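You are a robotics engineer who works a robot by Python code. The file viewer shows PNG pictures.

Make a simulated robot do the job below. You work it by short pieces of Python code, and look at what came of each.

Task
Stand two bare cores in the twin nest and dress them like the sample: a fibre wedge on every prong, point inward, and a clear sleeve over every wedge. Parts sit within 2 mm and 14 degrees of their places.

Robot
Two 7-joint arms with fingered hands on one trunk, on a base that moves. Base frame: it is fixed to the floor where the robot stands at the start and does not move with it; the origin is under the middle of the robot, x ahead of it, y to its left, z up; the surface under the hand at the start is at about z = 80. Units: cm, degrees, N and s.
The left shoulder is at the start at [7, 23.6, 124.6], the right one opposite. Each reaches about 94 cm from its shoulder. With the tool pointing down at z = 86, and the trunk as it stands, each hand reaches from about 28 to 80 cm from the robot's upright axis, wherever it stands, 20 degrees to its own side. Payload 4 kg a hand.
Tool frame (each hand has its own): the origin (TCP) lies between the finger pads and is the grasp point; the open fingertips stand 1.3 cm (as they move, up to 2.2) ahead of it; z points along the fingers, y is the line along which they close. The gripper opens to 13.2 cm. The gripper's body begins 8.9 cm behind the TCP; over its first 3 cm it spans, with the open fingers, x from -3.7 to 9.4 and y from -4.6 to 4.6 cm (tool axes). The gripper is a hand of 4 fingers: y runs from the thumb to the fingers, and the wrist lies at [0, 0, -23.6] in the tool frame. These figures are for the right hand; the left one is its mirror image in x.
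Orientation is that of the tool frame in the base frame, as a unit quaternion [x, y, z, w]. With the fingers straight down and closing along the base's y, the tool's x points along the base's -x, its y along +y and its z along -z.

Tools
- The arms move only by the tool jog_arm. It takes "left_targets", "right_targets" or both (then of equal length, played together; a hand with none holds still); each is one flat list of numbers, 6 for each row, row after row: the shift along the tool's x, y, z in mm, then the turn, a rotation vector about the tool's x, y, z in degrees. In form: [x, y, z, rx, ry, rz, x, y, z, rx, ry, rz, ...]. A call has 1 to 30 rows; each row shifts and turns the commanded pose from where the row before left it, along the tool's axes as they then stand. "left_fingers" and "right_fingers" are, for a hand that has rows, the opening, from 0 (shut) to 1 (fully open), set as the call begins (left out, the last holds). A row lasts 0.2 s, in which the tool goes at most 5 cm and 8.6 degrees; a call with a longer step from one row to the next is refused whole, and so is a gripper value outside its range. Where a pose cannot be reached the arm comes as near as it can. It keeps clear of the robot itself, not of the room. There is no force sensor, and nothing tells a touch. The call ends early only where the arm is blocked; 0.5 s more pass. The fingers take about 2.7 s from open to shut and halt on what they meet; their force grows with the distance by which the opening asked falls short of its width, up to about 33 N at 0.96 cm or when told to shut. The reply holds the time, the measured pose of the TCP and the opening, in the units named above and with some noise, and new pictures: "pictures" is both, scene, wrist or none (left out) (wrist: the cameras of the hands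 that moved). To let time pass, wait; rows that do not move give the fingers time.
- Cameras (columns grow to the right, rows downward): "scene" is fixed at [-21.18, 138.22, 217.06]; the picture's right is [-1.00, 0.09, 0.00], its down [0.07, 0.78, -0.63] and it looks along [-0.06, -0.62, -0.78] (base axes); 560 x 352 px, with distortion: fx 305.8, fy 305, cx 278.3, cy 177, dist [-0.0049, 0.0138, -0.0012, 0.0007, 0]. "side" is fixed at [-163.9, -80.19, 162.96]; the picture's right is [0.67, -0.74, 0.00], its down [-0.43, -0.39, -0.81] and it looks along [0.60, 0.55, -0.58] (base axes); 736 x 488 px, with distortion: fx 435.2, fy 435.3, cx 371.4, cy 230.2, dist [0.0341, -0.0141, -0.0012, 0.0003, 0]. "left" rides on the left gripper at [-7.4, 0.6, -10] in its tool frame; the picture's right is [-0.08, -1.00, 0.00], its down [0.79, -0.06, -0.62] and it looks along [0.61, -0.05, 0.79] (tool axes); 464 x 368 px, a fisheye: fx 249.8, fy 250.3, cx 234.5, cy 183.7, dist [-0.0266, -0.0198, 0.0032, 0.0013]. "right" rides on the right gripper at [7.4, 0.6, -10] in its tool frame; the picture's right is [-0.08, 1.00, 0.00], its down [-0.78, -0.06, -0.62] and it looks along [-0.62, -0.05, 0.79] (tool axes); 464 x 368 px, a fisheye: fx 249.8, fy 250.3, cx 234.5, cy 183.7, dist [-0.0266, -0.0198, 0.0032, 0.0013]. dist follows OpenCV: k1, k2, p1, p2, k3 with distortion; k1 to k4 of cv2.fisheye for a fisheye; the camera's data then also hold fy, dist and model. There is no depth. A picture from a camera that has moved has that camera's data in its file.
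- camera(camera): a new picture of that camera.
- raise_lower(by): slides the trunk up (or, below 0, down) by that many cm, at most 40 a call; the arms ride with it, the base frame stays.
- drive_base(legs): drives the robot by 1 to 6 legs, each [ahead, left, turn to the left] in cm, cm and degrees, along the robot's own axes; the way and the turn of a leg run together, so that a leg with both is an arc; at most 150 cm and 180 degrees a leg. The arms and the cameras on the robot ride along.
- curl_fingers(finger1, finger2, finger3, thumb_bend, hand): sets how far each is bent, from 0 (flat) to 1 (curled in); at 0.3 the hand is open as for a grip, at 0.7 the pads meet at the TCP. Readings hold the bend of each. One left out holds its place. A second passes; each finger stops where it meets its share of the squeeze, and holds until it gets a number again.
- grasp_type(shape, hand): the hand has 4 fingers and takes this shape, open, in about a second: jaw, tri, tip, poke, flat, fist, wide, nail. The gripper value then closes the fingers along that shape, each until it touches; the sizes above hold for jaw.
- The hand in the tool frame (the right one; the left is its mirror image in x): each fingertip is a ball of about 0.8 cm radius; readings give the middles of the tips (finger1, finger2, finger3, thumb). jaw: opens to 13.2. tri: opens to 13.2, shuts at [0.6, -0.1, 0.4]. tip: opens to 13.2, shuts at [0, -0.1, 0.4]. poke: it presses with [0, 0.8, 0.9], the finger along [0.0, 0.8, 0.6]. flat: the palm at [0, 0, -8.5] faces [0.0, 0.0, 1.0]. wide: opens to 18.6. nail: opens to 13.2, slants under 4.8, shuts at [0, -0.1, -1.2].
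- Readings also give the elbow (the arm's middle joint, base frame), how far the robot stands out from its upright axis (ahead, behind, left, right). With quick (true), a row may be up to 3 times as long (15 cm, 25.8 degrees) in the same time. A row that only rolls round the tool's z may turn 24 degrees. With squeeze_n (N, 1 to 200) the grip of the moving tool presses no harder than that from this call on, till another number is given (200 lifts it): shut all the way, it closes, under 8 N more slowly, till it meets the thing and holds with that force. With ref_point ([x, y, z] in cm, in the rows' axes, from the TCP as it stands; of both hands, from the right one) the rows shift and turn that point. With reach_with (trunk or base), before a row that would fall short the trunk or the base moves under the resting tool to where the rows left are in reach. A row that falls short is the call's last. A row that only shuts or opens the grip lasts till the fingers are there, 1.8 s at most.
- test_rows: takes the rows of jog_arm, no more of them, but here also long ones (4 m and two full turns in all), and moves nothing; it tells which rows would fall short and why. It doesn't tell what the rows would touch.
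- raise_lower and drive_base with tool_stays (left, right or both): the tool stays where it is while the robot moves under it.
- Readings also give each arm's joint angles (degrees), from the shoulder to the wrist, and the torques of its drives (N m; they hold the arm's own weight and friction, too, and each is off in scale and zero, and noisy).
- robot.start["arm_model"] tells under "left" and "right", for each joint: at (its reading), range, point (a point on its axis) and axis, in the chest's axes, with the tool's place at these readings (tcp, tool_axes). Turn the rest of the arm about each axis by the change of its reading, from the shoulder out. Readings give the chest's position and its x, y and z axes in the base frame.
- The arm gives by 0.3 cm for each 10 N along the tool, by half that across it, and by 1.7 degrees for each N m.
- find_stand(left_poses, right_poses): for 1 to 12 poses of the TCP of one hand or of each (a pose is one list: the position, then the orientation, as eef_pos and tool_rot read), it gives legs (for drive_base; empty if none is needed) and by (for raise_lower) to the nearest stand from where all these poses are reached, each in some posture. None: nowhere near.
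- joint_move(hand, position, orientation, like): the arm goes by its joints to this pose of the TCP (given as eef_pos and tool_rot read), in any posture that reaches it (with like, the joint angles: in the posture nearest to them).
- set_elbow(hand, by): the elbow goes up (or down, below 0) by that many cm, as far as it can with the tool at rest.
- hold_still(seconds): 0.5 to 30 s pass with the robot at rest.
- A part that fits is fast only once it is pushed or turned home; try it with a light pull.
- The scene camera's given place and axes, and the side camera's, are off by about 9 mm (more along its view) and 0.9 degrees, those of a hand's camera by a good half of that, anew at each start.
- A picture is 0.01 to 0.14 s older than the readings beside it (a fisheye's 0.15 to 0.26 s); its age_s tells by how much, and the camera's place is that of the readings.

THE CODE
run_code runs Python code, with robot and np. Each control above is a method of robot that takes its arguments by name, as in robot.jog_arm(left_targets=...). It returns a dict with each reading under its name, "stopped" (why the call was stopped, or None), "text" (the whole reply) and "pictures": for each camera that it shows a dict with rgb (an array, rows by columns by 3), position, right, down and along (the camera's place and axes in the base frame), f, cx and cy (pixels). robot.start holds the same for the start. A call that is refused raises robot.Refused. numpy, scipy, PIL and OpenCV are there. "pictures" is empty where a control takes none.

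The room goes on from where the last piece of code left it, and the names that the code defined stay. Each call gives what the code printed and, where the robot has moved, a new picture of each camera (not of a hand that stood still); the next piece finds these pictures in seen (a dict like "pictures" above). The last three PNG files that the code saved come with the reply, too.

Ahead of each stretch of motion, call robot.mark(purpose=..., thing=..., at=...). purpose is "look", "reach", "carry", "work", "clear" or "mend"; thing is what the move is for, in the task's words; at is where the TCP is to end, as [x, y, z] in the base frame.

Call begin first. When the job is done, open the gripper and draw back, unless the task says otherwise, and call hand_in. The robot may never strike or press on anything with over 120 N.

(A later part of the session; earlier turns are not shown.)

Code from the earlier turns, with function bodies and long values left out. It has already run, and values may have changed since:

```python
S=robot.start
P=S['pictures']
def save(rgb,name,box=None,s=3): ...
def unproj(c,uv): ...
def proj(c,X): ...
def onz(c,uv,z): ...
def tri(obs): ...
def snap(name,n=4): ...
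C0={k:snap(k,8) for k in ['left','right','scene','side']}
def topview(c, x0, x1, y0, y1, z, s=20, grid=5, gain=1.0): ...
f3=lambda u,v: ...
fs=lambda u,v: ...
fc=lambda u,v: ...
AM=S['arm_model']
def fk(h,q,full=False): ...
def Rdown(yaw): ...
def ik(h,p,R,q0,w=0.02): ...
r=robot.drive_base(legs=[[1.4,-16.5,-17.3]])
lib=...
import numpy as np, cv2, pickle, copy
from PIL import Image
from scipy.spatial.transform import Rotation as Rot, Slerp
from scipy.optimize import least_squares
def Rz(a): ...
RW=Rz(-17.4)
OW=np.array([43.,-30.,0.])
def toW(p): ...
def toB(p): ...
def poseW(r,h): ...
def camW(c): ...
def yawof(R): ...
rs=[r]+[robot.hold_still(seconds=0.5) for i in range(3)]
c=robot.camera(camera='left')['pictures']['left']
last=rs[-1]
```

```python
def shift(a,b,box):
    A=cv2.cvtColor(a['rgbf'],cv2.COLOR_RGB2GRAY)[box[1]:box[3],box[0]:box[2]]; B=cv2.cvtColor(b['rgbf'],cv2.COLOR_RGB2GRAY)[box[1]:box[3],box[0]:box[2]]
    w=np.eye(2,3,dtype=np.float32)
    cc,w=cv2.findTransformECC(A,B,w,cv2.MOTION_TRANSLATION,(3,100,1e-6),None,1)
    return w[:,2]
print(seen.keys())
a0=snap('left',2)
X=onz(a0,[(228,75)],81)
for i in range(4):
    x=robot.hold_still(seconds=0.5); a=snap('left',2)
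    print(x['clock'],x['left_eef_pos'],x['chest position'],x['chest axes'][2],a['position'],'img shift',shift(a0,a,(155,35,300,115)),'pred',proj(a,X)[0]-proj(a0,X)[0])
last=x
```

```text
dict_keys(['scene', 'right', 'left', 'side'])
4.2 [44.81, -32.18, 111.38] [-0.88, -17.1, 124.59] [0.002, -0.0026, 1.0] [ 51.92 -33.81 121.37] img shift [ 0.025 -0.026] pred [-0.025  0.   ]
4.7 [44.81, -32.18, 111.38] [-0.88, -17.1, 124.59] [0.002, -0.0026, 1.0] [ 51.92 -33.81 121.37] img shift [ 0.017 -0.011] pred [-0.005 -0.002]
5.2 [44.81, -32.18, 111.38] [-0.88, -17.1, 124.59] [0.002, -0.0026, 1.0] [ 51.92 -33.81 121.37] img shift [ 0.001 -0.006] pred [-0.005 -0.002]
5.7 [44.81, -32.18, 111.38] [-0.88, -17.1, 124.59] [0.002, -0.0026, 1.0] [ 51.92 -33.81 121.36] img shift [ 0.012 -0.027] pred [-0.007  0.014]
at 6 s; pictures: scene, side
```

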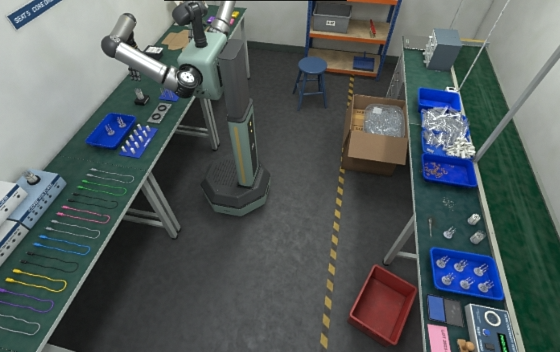

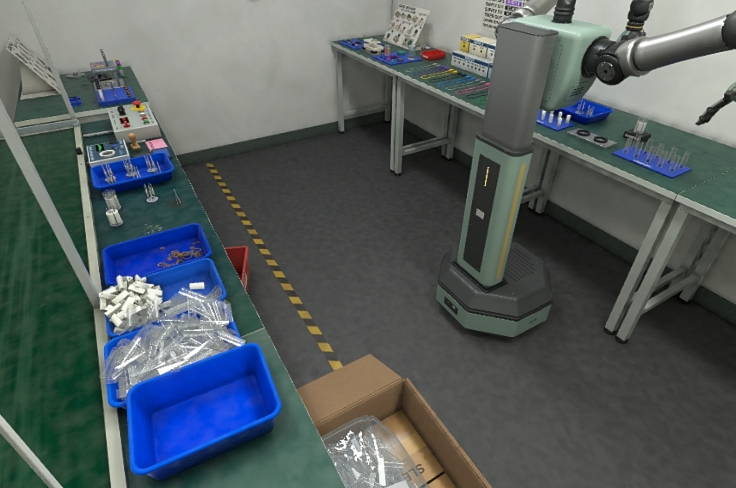

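```python
for nm,cc in (('seen',seen['left']),):
    cc=dict(cc); cc['rgbf']=cc['rgb'].astype(np.float32)
    print(nm,cc['position'],cc['age_s'],shift(cc,a0,(155,35,300,115)),proj(a0,X)[0]-proj(cc,X)[0])
print(r['pictures'].keys())
for x,c in ((rs[0],seen['left']),(last,a0),(S,P['left'])):
    p=np.array(x['left_eef_pos']); R=Rot.from_quat(x['left_tool_rot']).as_matrix()
    print((c['position']-p)@R, c['right']@R,c['down']@R,c['along']@R)
for x,c in ((rs[0],seen['right']),(last,snap('right',1)),(S,P['right'])):
    p=np.array(x['right_eef_pos']); R=Rot.from_quat(x['right_tool_rot']).as_matrix()
    print((c['position']-p)@R, c['right']@R,c['down']@R,c['along']@R)
C0W={k:camW(v) for k,v in C0.items()}
C1W={k:camW(snap(k,4)) for k in ['left','right','scene','side']}
Image.fromarray(topview(C1W['left'],-12,30,-48,48,80.8,14)).save('a.png')
save(C1W['scene']['rgb'],'s.png',(70,60,220,180),s=8)
```

```text
seen [ 51.92 -33.81 121.36] 0.234 [-0.017  0.014] [ 0.007 -0.014]
dict_keys(['scene'])
[ -7.3     0.852 -10.121] [-0.077 -0.997  0.001] [ 0.784 -0.061 -0.618] [ 0.616 -0.047  0.786]
[-7.269  0.611 -9.99 ] [-0.076 -0.997  0.003] [ 0.784 -0.062 -0.618] [ 0.616 -0.045  0.786]
[ -7.34    0.64  -10.059] [-0.077 -0.997  0.001] [ 0.784 -0.061 -0.617] [ 0.616 -0.047  0.787]
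[ 7.365  0.725 -9.803] [-0.075  0.997  0.003] [-0.786 -0.058 -0.616] [-0.614 -0.049  0.788]
[ 7.397  0.635 -9.866] [-0.077  0.997  0.001] [-0.786 -0.06  -0.615] [-0.613 -0.048  0.788]
[ 7.618  0.685 -9.815] [-0.08   0.997 -0.   ] [-0.785 -0.063 -0.617] [-0.615 -0.049  0.787]
at 6 s; pictures: a.png, s.png
```

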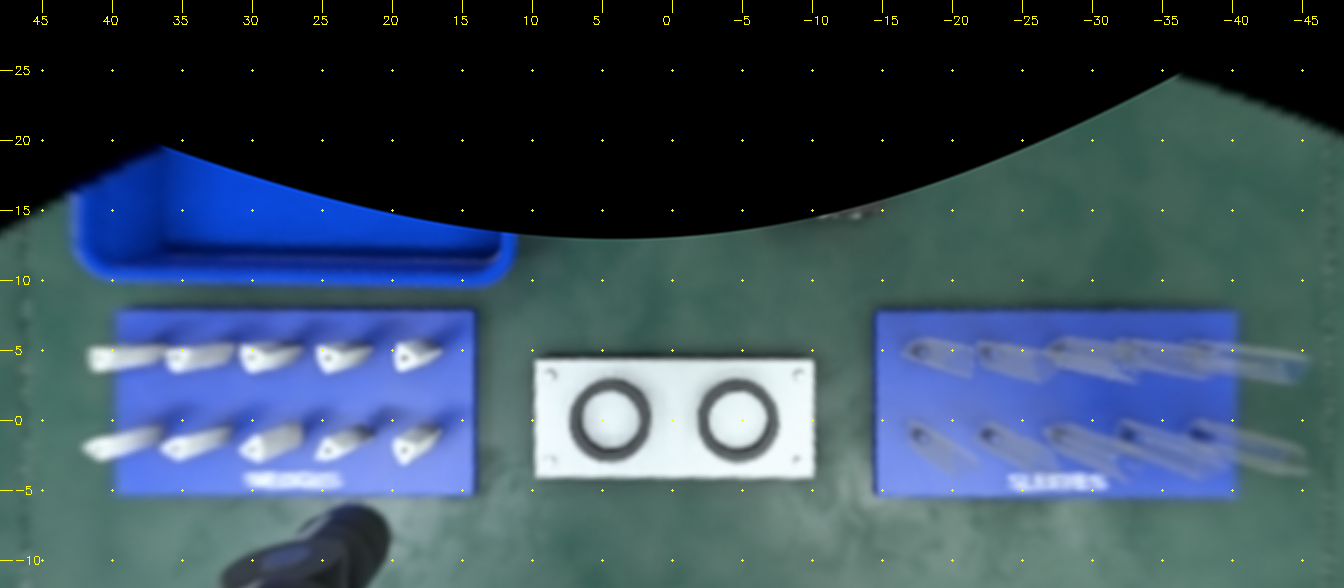

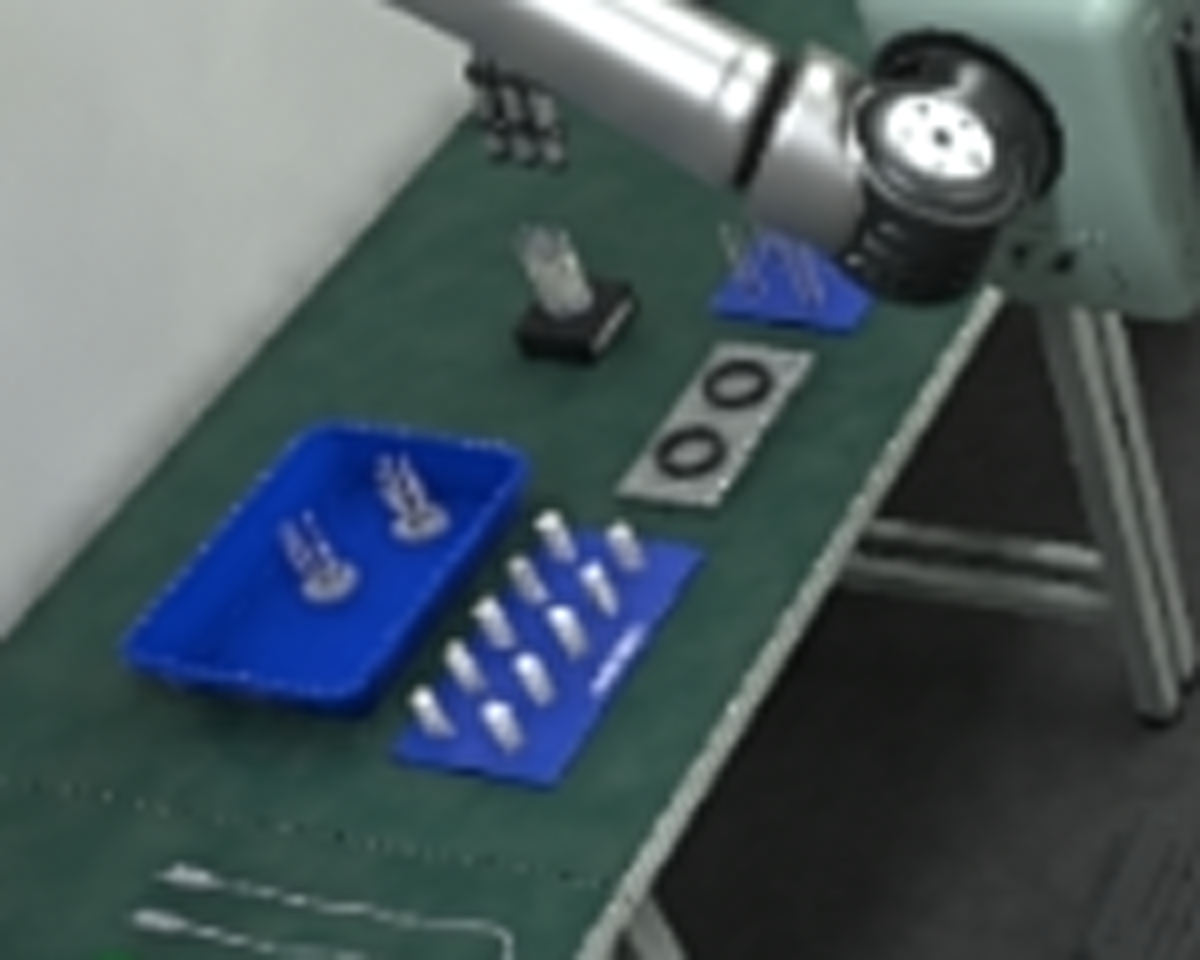

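```python
lib2=r'''
cmd={}
LOG=[]; VIEWS=[]
def mark(purpose,thing,p):
    robot.mark(purpose=purpose,thing=thing,at=[round(float(v),1) for v in toB(p)])
def dense(p0,R0,wps,blend=2.0):
    pts=[np.array(p0,float)]+[np.array(w[0],float) for w in wps]; Rs=[R0]+[w[1] for w in wps]
    P_=[pts[0]]; Q_=[Rs[0]]
    for i in range(len(pts)-1):
        rv=Rot.from_matrix(Rs[i+1]@Rs[i].T).as_rotvec()
        n=int(max(np.linalg.norm(pts[i+1]-pts[i])/0.1,np.degrees(np.linalg.norm(rv))/0.3,4))
        for k in range(1,n+1):
            P_.append(pts[i]+(pts[i+1]-pts[i])*k/n); Q_.append(Rot.from_rotvec(rv*k/n).as_matrix()@Rs[i])
    return np.array(P_),np.array(Q_)
def plan(h,wps,v=4.0,w=8.0,n=None,ease=True):
    # wps: (p,R[,speed cm/row])
    p0,R0=cmd[h]; pts=[np.array(p0,float)]+[np.array(x[0],float) for x in wps]; Rs=[R0]+[x[1] for x in wps]
    T=[0]; rvs=[]
    for i,x in enumerate(wps):
        rv=Rot.from_matrix(Rs[i+1]@Rs[i].T).as_rotvec(); rvs.append(rv)
        vv=x[2] if len(x)>2 else v
        T.append(T[-1]+max(np.linalg.norm(pts[i+1]-pts[i])/vv,np.degrees(np.linalg.norm(rv))/w,1e-6))
    tot=T[-1]; N=n or max(1,int(np.ceil(tot+(1 if ease and tot>2 else 0)-1e-6)))
    wt=np.ones(N)
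    if ease and N>2 and tot>2: wt[0]=wt[-1]=0.5
    ts=np.cumsum(wt)/wt.sum()*tot; out=[]
    for t in ts:
        i=min(np.searchsorted(T,t-1e-9)-1,len(wps)-1); i=max(i,0); u=min((t-T[i])/(T[i+1]-T[i]),1)
        out.append((pts[i]+(pts[i+1]-pts[i])*u,Rot.from_rotvec(rvs[i]*u).as_matrix()@Rs[i]))
    return out
def torows(p,R,poses):
    rows=[]
    for p1,R1 in poses:
        rows+=list(10*(p1-p)@R)+list(np.degrees(Rot.from_matrix(R.T@R1).as_rotvec())); p,R=p1,R1
    return [round(float(x),4) for x in rows]
def go(left=None,right=None,lf=None,rf=None,v=4.0,w=8.0,test=False,ease=True,pad=0,**kw):
    global last
    W_={h:x for h,x in(('left',left),('right',right)) if x is not None}
    N=max(len(plan(h,x,v,w,ease=ease)) for h,x in W_.items())
    PL={h:plan(h,x,v,w,N,ease=ease) for h,x in W_.items()}
    for h in PL: PL[h]+= [PL[h][-1]]*pad
    N+=pad
    if test:
        return robot.test_rows(**{h+'_targets':torows(*cmd[h],PL[h][:30]) for h in PL})['text']
    for k in range(0,N,30):
        a={h+'_targets':torows(*cmd[h],PL[h][k:k+30]) for h in PL}
        if lf is not None and k==0: a['left_fingers']=float(lf)
        if rf is not None and k==0: a['right_fingers']=float(rf)
        last=robot.jog_arm(**a,**kw); LOG.append({k_:v_ for k_,v_ in last.items() if k_!='pictures'})
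        for h in PL: cmd[h]=PL[h][k:k+30][-1]
        if last['stopped']:
            print('STOPPED',last['stopped']); print(last['text']); raise RuntimeError('stopped')
    for h in PL:
        p,R=poseW(last,h)
        print(h,'t',last['clock'],'at',p.round(2),'yaw %.1f'%yawof(R),'err',(p-cmd[h][0]).round(2),np.degrees(Rot.from_matrix(R@cmd[h][1].T).as_rotvec()).round(2),'grip',last[h+'_grip_width'],'q',last[h+'_joint angles'])
    return last
def look(h,n=4,tag=''):
    c=camW(snap(h,n)); c['hand']=h; c['tag']=tag; c['cmd']=copy.deepcopy(cmd.get(h)); c['read']={k:v for k,v in last.items() if k not in('pictures','text')}
    c['id']=len(VIEWS); VIEWS.append(c); return c
'''
exec(lib2)
for h in('left','right'):
    p,R=poseW(last,h); cmd[h]=(p,Rdown(-0.35 if h=='left' else -0.45))
for h in('left','right'):
    c=C0W[h]; c['hand']=h; c['tag']='start'; c['cmd']=None; c['read']={k:v for k,v in S.items() if k not in('pictures','text')}; c['id']=len(VIEWS); VIEWS.append(c)
look('left',tag='drive'); look('right',tag='drive')
tl=[((16.5,17.5,101),Rdown(0))]; trr=[((13,-17,102),Rdown(30))]
print(go(left=tl,right=trr,test=True))
```

```text
right hand would fall short: row 11, 12 (row 11: joint 1, 2, 5 at its end (1 is at the shoulder); short by 3.1 cm and 2.0 degrees; another posture of the arm reaches the last pose; with reach_with the robot looks for a place from which the rows are in reach)
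left fingertips at the last pose, as now bent (base frame): [[68.3, -11.7, 100.6], [66.1, -11.0, 100.6], [63.9, -10.3, 100.6], [61.6, -25.3, 100.7]]
right fingertips at the last pose, as now bent (base frame): [[46.4, -43.3, 101.6], [48.6, -42.8, 101.6], [50.9, -42.3, 101.6], [51.9, -57.3, 101.7]]
at 6 s; pictures: scene, side
```

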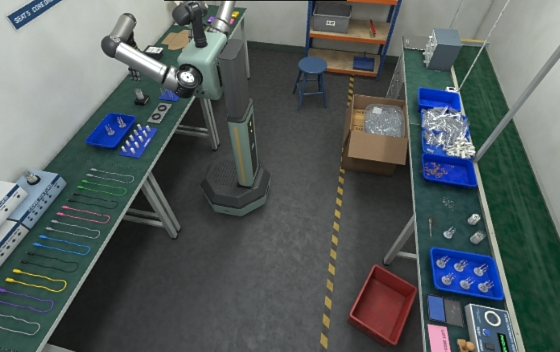

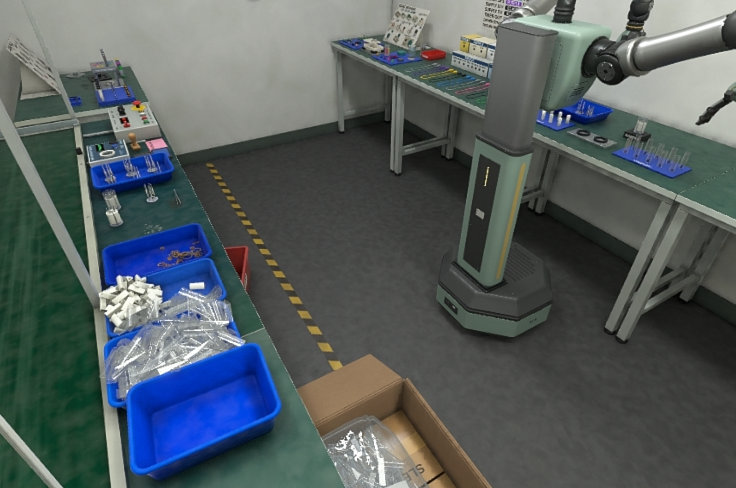

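```python
mark('reach','bare core',(17.5,17,99))
last=robot.grasp_type(shape='tip',hand='left')
print(last['left_fingertips'],last['left_bend'],last['left_grip_width'])
look('left',tag='tipopen')
go(left=[((17.5,17,99),Rdown(0))],lf=0.4)
print(last['left_fingertips'],last['left_bend'])
c=look('left',tag='overA')
save(c['rgb'],'l.png',s=3)
```

```text
[[-2.28, 10.08, -1.08], [0.0, 7.35, 0.5], [2.33, 10.09, -1.09], [0.01, -7.53, 0.3]] [0.02, 0.3, 0.02, 0.25] 13.2
left t 9.3 at [17.59 17.03 98.91] yaw 0.2 err [ 0.09  0.03 -0.09] [ 0.26 -0.19  0.15] grip 5.26 q [116.4, 17.9, -130.4, 75.9, -65.0, 31.5, -123.5]
[[-2.35, 9.88, -0.81], [-0.03, 3.45, 0.5], [2.24, 9.75, -0.82], [-0.02, -3.65, 0.31]] [0.05, 0.54, 0.05, 0.54]
at 9 s; pictures: scene, left, side, l.png
```

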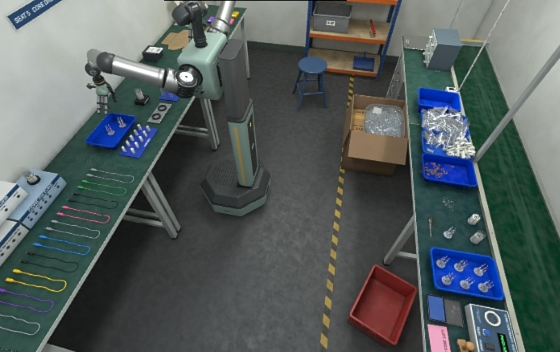

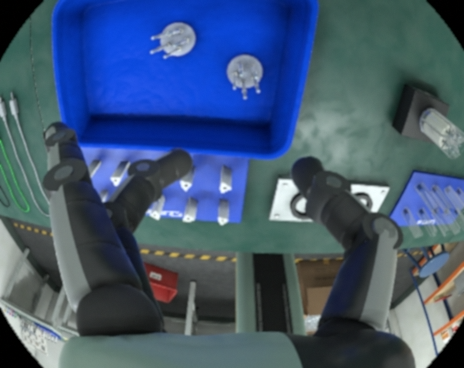

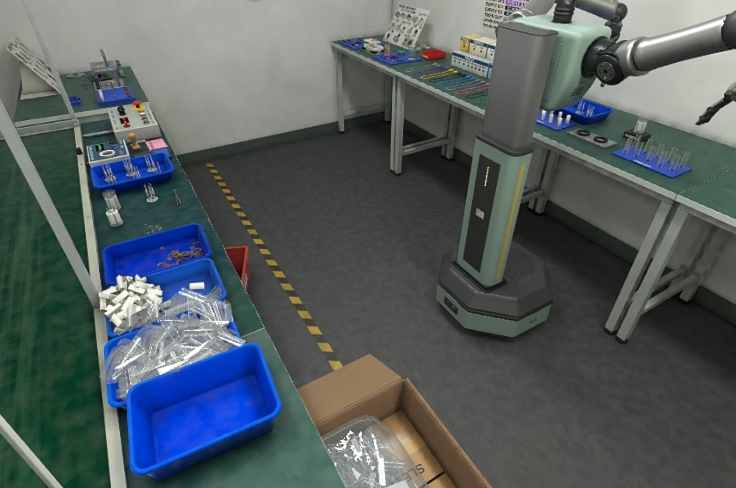

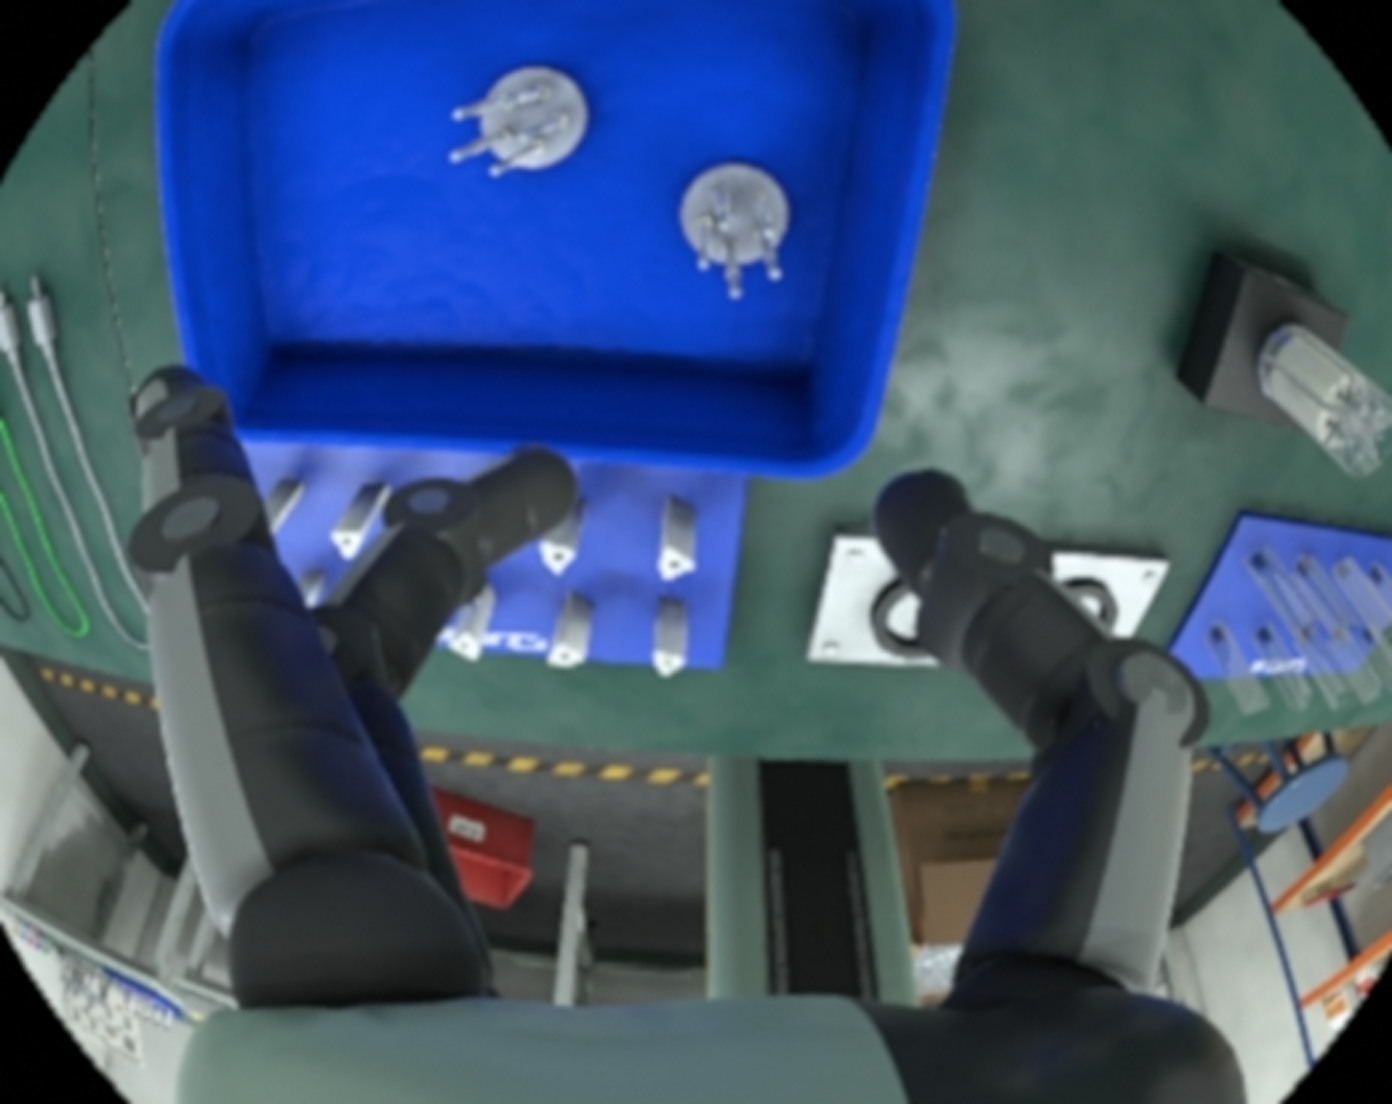

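```python
def zoom(c,box,s=10,gain=1.0,gamma=1.0,sharp=0,pts=None,lines=None,grid=True,off=0):
    im=c['rgbf'].astype(np.float32)
    if sharp: im=im+sharp*(im-cv2.GaussianBlur(im,(0,0),1.3))
    x0,y0,x1,y1=[int(v) for v in box]
    M=np.array([[s,0,(0.5-x0)*s-.5],[0,s,(0.5-y0)*s-.5]],np.float32)
    im=cv2.warpAffine(im,M,((x1-x0)*s,(y1-y0)*s),flags=cv2.INTER_CUBIC)
    im=(255*np.clip((im-off)*gain/255,0,1)**gamma).astype(np.uint8)
    T=lambda u:(np.asarray(u,float)-[x0,y0]+.5)*s-.5
    if grid:
        for u in range((x0//10+1)*10,x1,10):
            a=int(T((u,0))[0]); cv2.line(im,(a,0),(a,8),(255,255,0),1); cv2.putText(im,str(u),(a-12,20),0,0.4,(255,255,0),1)
        for v in range((y0//10+1)*10,y1,10):
            a=int(T((0,v))[1]); cv2.line(im,(0,a),(8,a),(255,255,0),1); cv2.putText(im,str(v),(10,a+4),0,0.4,(255,255,0),1)
    if lines is not None:
        for l in lines:
            col=(255,0,0)
            if isinstance(l,tuple): l,col=l
            cv2.polylines(im,[np.round(T(l)*16).astype(np.int32)],False,col,1,cv2.LINE_AA,4)
    if pts is not None:
        for p in np.asarray(pts).reshape(-1,2): cv2.circle(im,tuple(np.round(T(p)*16).astype(int)),2*16,(255,0,0),-1,cv2.LINE_AA,4)
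    return im
def sv(im,name): Image.fromarray(im).save(name)
c=look('left',12,tag='overA')
sv(zoom(c,(140,10,275,110),10,sharp=1.5),'a.png')
sv(zoom(c,(385,75,464,170),12,sharp=1.5),'b.png')
sv(zoom(C0W['right'],(245,165,315,245),14,sharp=1.5,gain=1.6),'c.png')
```

```text
at 9 s; pictures: a.png, b.png, c.png
```

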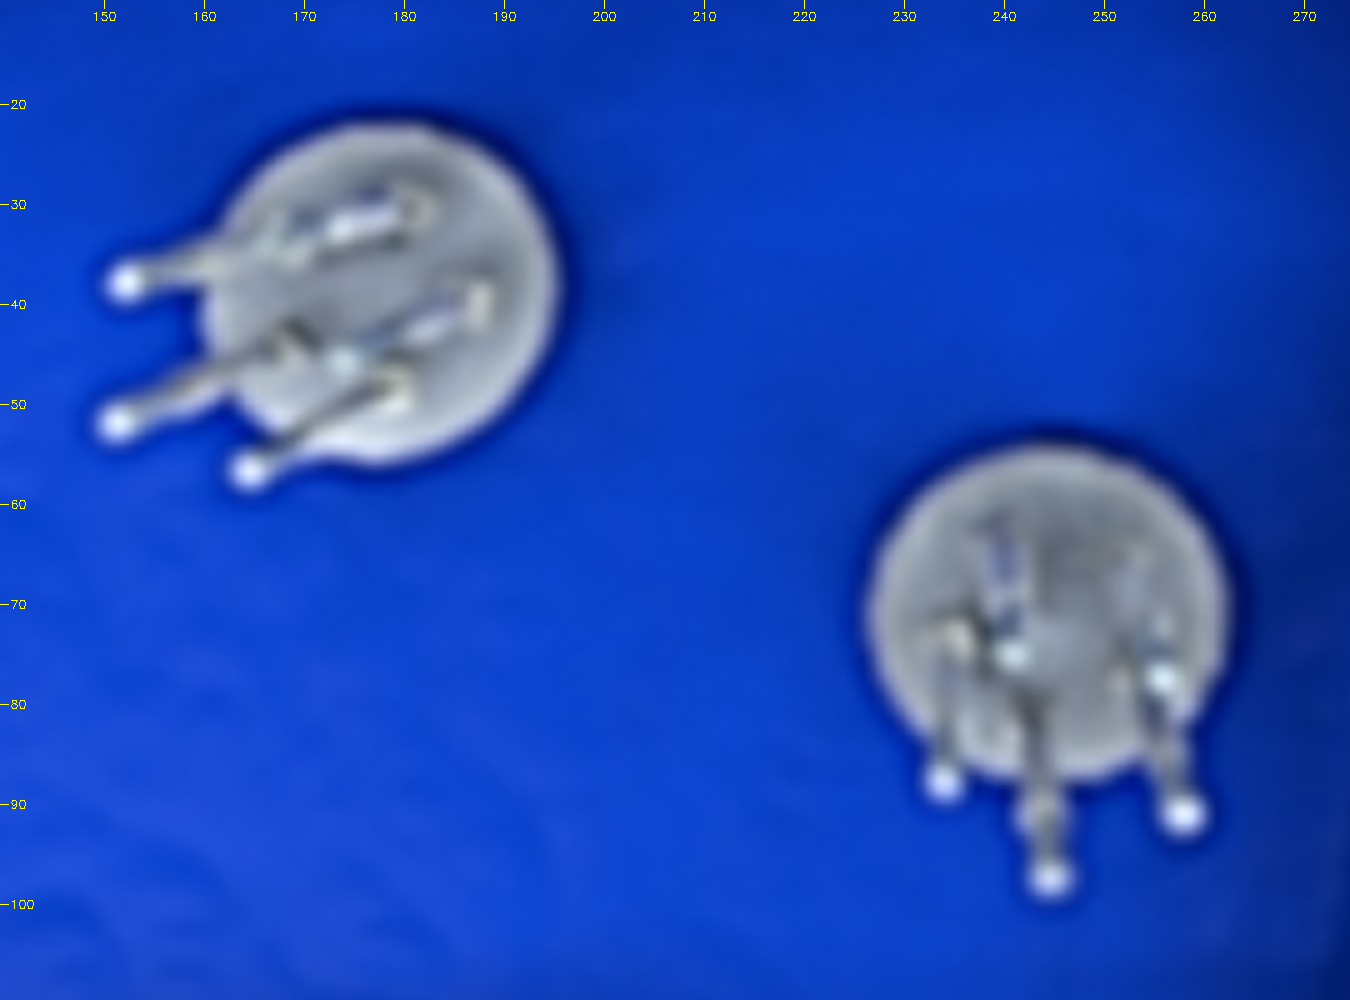

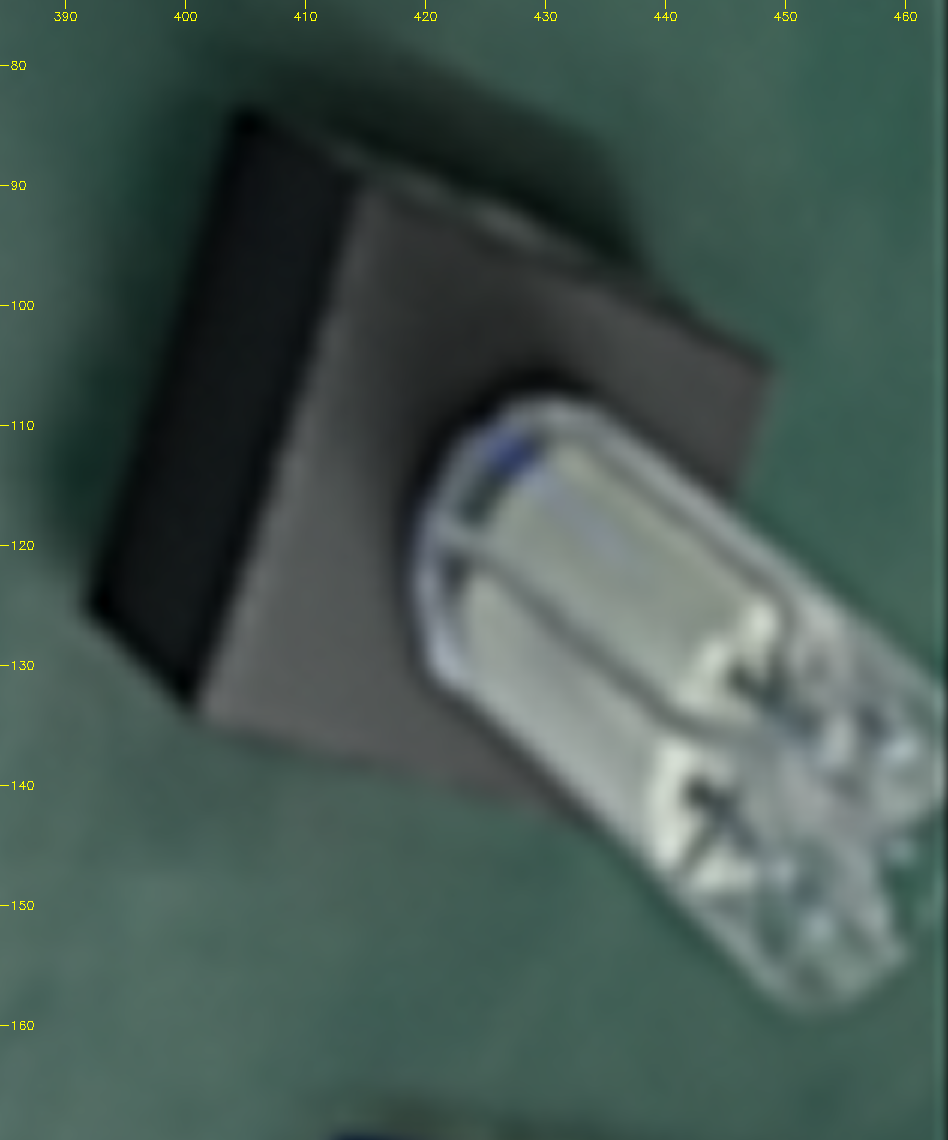

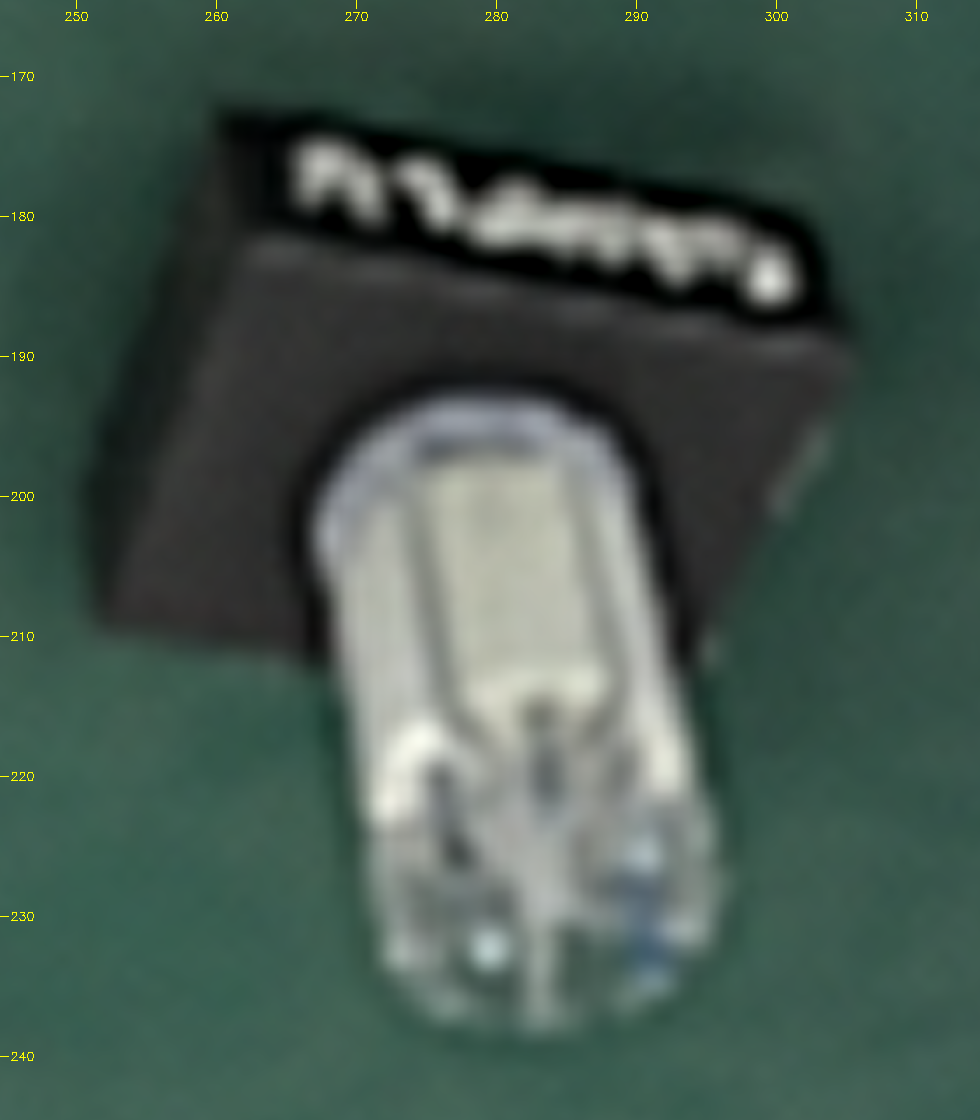

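```python
def gray(c): return c['rgbf'].mean(2)
def blob(c,uv,r=3.0,ch=0,sign=1):
    im=c['rgbf'][...,ch] if ch is not None else gray(c)
    im=im*sign
    u,v=uv; x0,y0=int(round(u)),int(round(v)); R=int(np.ceil(r))
    yy,xx=np.mgrid[y0-R:y0+R+1,x0-R:x0+R+1]; m=np.hypot(xx-u,yy-v)<=r+.3
    z=im[yy[m],xx[m]]; X,Y=xx[m],yy[m]
    f=lambda p:p[2]*np.exp(-((X-p[0])**2+(Y-p[1])**2)/(2*p[3]**2))+p[4]+p[5]*(X-u)+p[6]*(Y-v)-z
    s=least_squares(f,[u,v,z.max()-z.min(),1.5,z.min(),0,0]); return s.x[:2]
def circ(cx,cy,z,r,n=60,ph=0):
    a=np.radians(ph)+np.linspace(0,2*np.pi,n+1); return np.stack([cx+r*np.cos(a),cy+r*np.sin(a),np.full(n+1,z)],1)
tA=[blob(c,u) for u in[(233.9,87.7),(244.5,97.2),(257.9,91),(255.8,77.3),(240.9,75)]]
tB=[blob(c,u) for u in[(152.2,37.8),(151.3,52),(164.5,56.5),(174,45.7),(166.5,34)]]
print(np.array(tA),np.array(tB))
dA=onz(c,[(244.5,70.5)],81)[0]; dB=onz(c,[(177.8,38.6)],81)[0]; print(dA,dB)
for z in(86,87,88):
    for t in(tA,tB):
        X=onz(c,t,z); m=X.mean(0); d=X-m
        print(z,m,np.hypot(d[:,0],d[:,1]),np.degrees(np.arctan2(d[:,1],d[:,0])))
print(onz(c,[(226.3,70.5),(262.6,70.5)],81))
```

```text
[[233.815  88.136]
 [244.551  97.431]
 [257.896  90.919]
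 [256.264  77.527]
 [240.87   75.071]] [[154.776  36.702]
 [153.336  50.82 ]
 [164.393  56.661]
 [173.93   45.879]
 [166.636  34.266]]
[19.021 16.126 81.   ] [22.497 23.71  81.   ]
86 [18.558 16.053 86.   ] [1.228 1.194 1.176 1.216 1.199] [ 105.742  175.654 -110.185  -41.37    31.997]
86 [22.342 24.059 86.   ] [1.137 1.053 1.194 1.098 1.093] [  41.849  121.71  -170.915  -97.331  -20.153]
87 [18.829 16.122 87.   ] [1.175 1.142 1.125 1.163 1.147] [ 105.742  175.654 -110.185  -41.37    31.997]
87 [22.448 23.78  87.   ] [1.088 1.007 1.142 1.05  1.045] [  41.849  121.71  -170.915  -97.331  -20.153]
88 [19.1   16.191 88.   ] [1.121 1.09  1.074 1.11  1.094] [ 105.742  175.654 -110.185  -41.37    31.997]
88 [22.555 23.501 88.   ] [1.038 0.961 1.091 1.003 0.997] [  41.849  121.71  -170.915  -97.331  -20.153]
[[18.86  18.145 81.   ]
 [19.232 14.112 81.   ]]
at 9 s; pictures: none, as the robot has not moved
```

```python
def camR(c): 
    M=np.stack([c['right'],c['down'],c['along']],1); U,_,V=np.linalg.svd(M); return U@V
for v in VIEWS:
    p,R=poseW(v['read'],v['hand']); print(v['id'],v['hand'],v['tag'],(v['position']-p)@R,Rot.from_matrix(R.T@camR(v)).as_rotvec(degrees=True))
def ortho(a,b,c_):
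    U,_,V=np.linalg.svd(np.stack([a,b,c_],1)); return U@V
NOM={'left':(np.array([-7.4,0.6,-10.]),ortho([-0.0768,-0.997,0.001],[0.784,-0.0612,-0.6177],[0.616,-0.0465,0.7863])),
     'right':(np.array([7.4,0.6,-10.]),ortho([-0.0775,0.997,0.001],[-0.786,-0.0605,-0.616],[-0.614,-0.0487,0.788]))}
def camfrom(c,p,R):
    d=dict(c); d['position']=np.array(p,float); d['right'],d['down'],d['along']=R[:,0],R[:,1],R[:,2]; return d
def sphere_outline(c,X,r,n=60):
    d=np.asarray(X,float)-c['position']; D=np.linalg.norm(d); d=d/D
    a=np.cross(d,[0.3,0.2,1]); a/=np.linalg.norm(a); b=np.cross(d,a); t=np.linspace(0,2*np.pi,n+1); s=r/D
    return proj(c,c['position']+np.sqrt(1-s*s)*d+s*(np.outer(np.cos(t),a)+np.outer(np.sin(t),b)))
ct=camfrom(c,*NOM['left'])
sv(zoom(c,(30,110,350,220),4,gain=1.5,gamma=0.7,lines=[sphere_outline(ct,X,0.8) for X in c['read']['left_fingertips']]),'a.png')
v=VIEWS[0]; ct=camfrom(v,*NOM['left'])
sv(zoom(v,(50,90,420,220),4,gain=1.5,gamma=0.7,lines=[sphere_outline(ct,X,0.8) for X in v['read']['left_fingertips']]),'b.png')
v=VIEWS[1]; ct=camfrom(v,*NOM['right'])
sv(zoom(v,(50,90,420,220),4,gain=2,gamma=0.7,lines=[sphere_outline(ct,X,0.8) for X in v['read']['right_fingertips']]),'c.png')
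```

```text
0 left start [ -7.34    0.64  -10.059] [-29.011  31.272 -90.593]
1 right start [ 7.618  0.685 -9.815] [-28.915 -31.295  90.734]
2 left drive [-7.269  0.611 -9.98 ] [-29.143  31.202 -90.59 ]
3 right drive [ 7.397  0.635 -9.866] [-28.804 -31.208  90.603]
4 left tipopen [-7.269  0.611 -9.99 ] [-29.143  31.201 -90.587]
5 left overA [ -7.232   0.637 -10.043] [-28.898  31.378 -90.417]
6 left overA [ -7.232   0.637 -10.043] [-28.898  31.378 -90.417]
at 9 s; pictures: a.png, b.png, c.png
```

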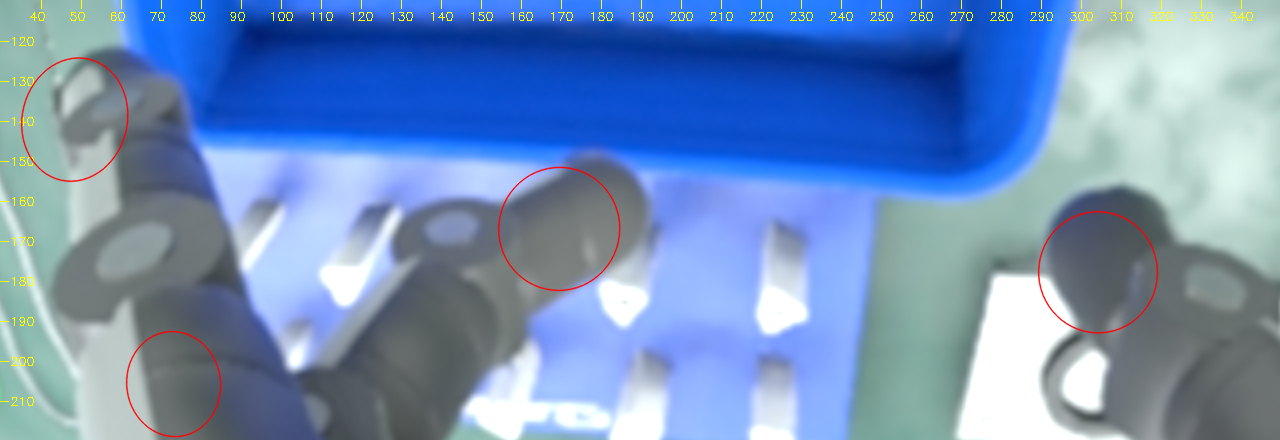

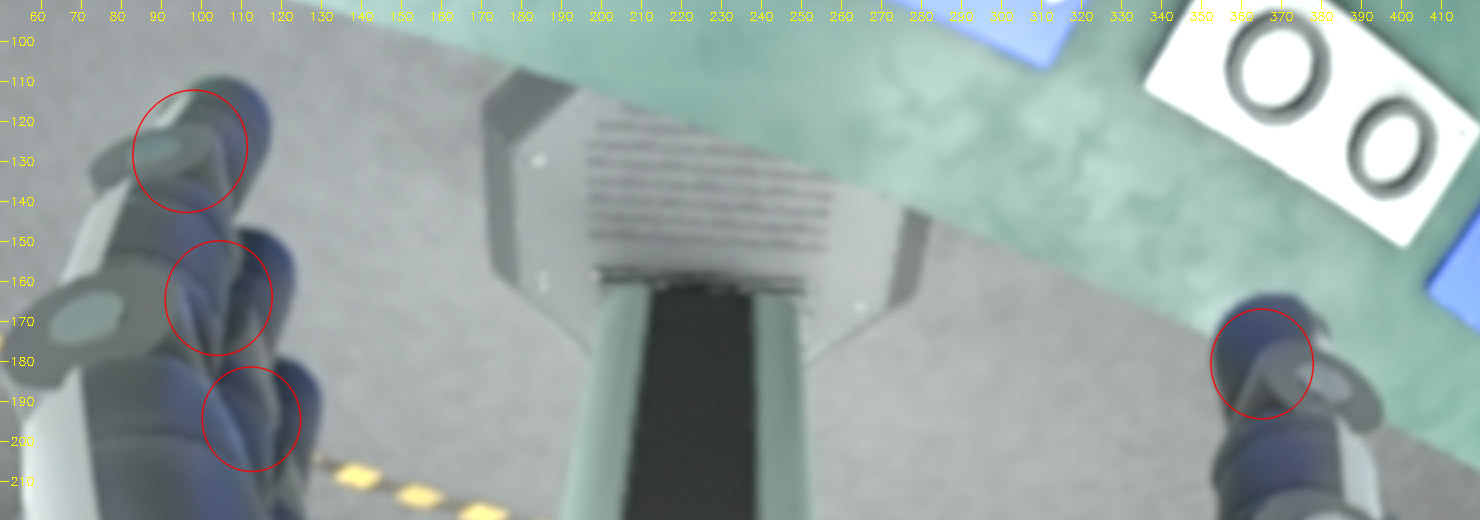

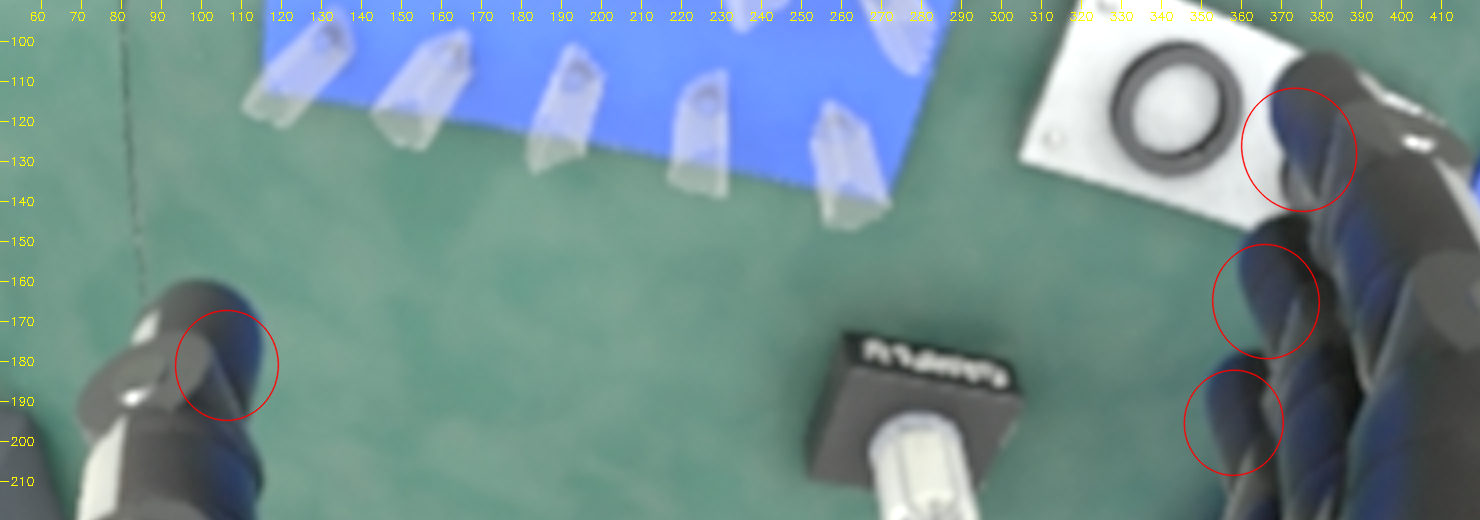

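```python
sv(zoom(VIEWS[0],(175,0,345,105),8,sharp=1.0),'a.png')
sv(zoom(VIEWS[2],(155,35,300,115),9,sharp=0.7),'b.png')
sv(zoom(VIEWS[6],(80,150,260,235),8,sharp=1.0),'c.png')
```

```text
at 9 s; pictures: a.png, b.png, c.png
```

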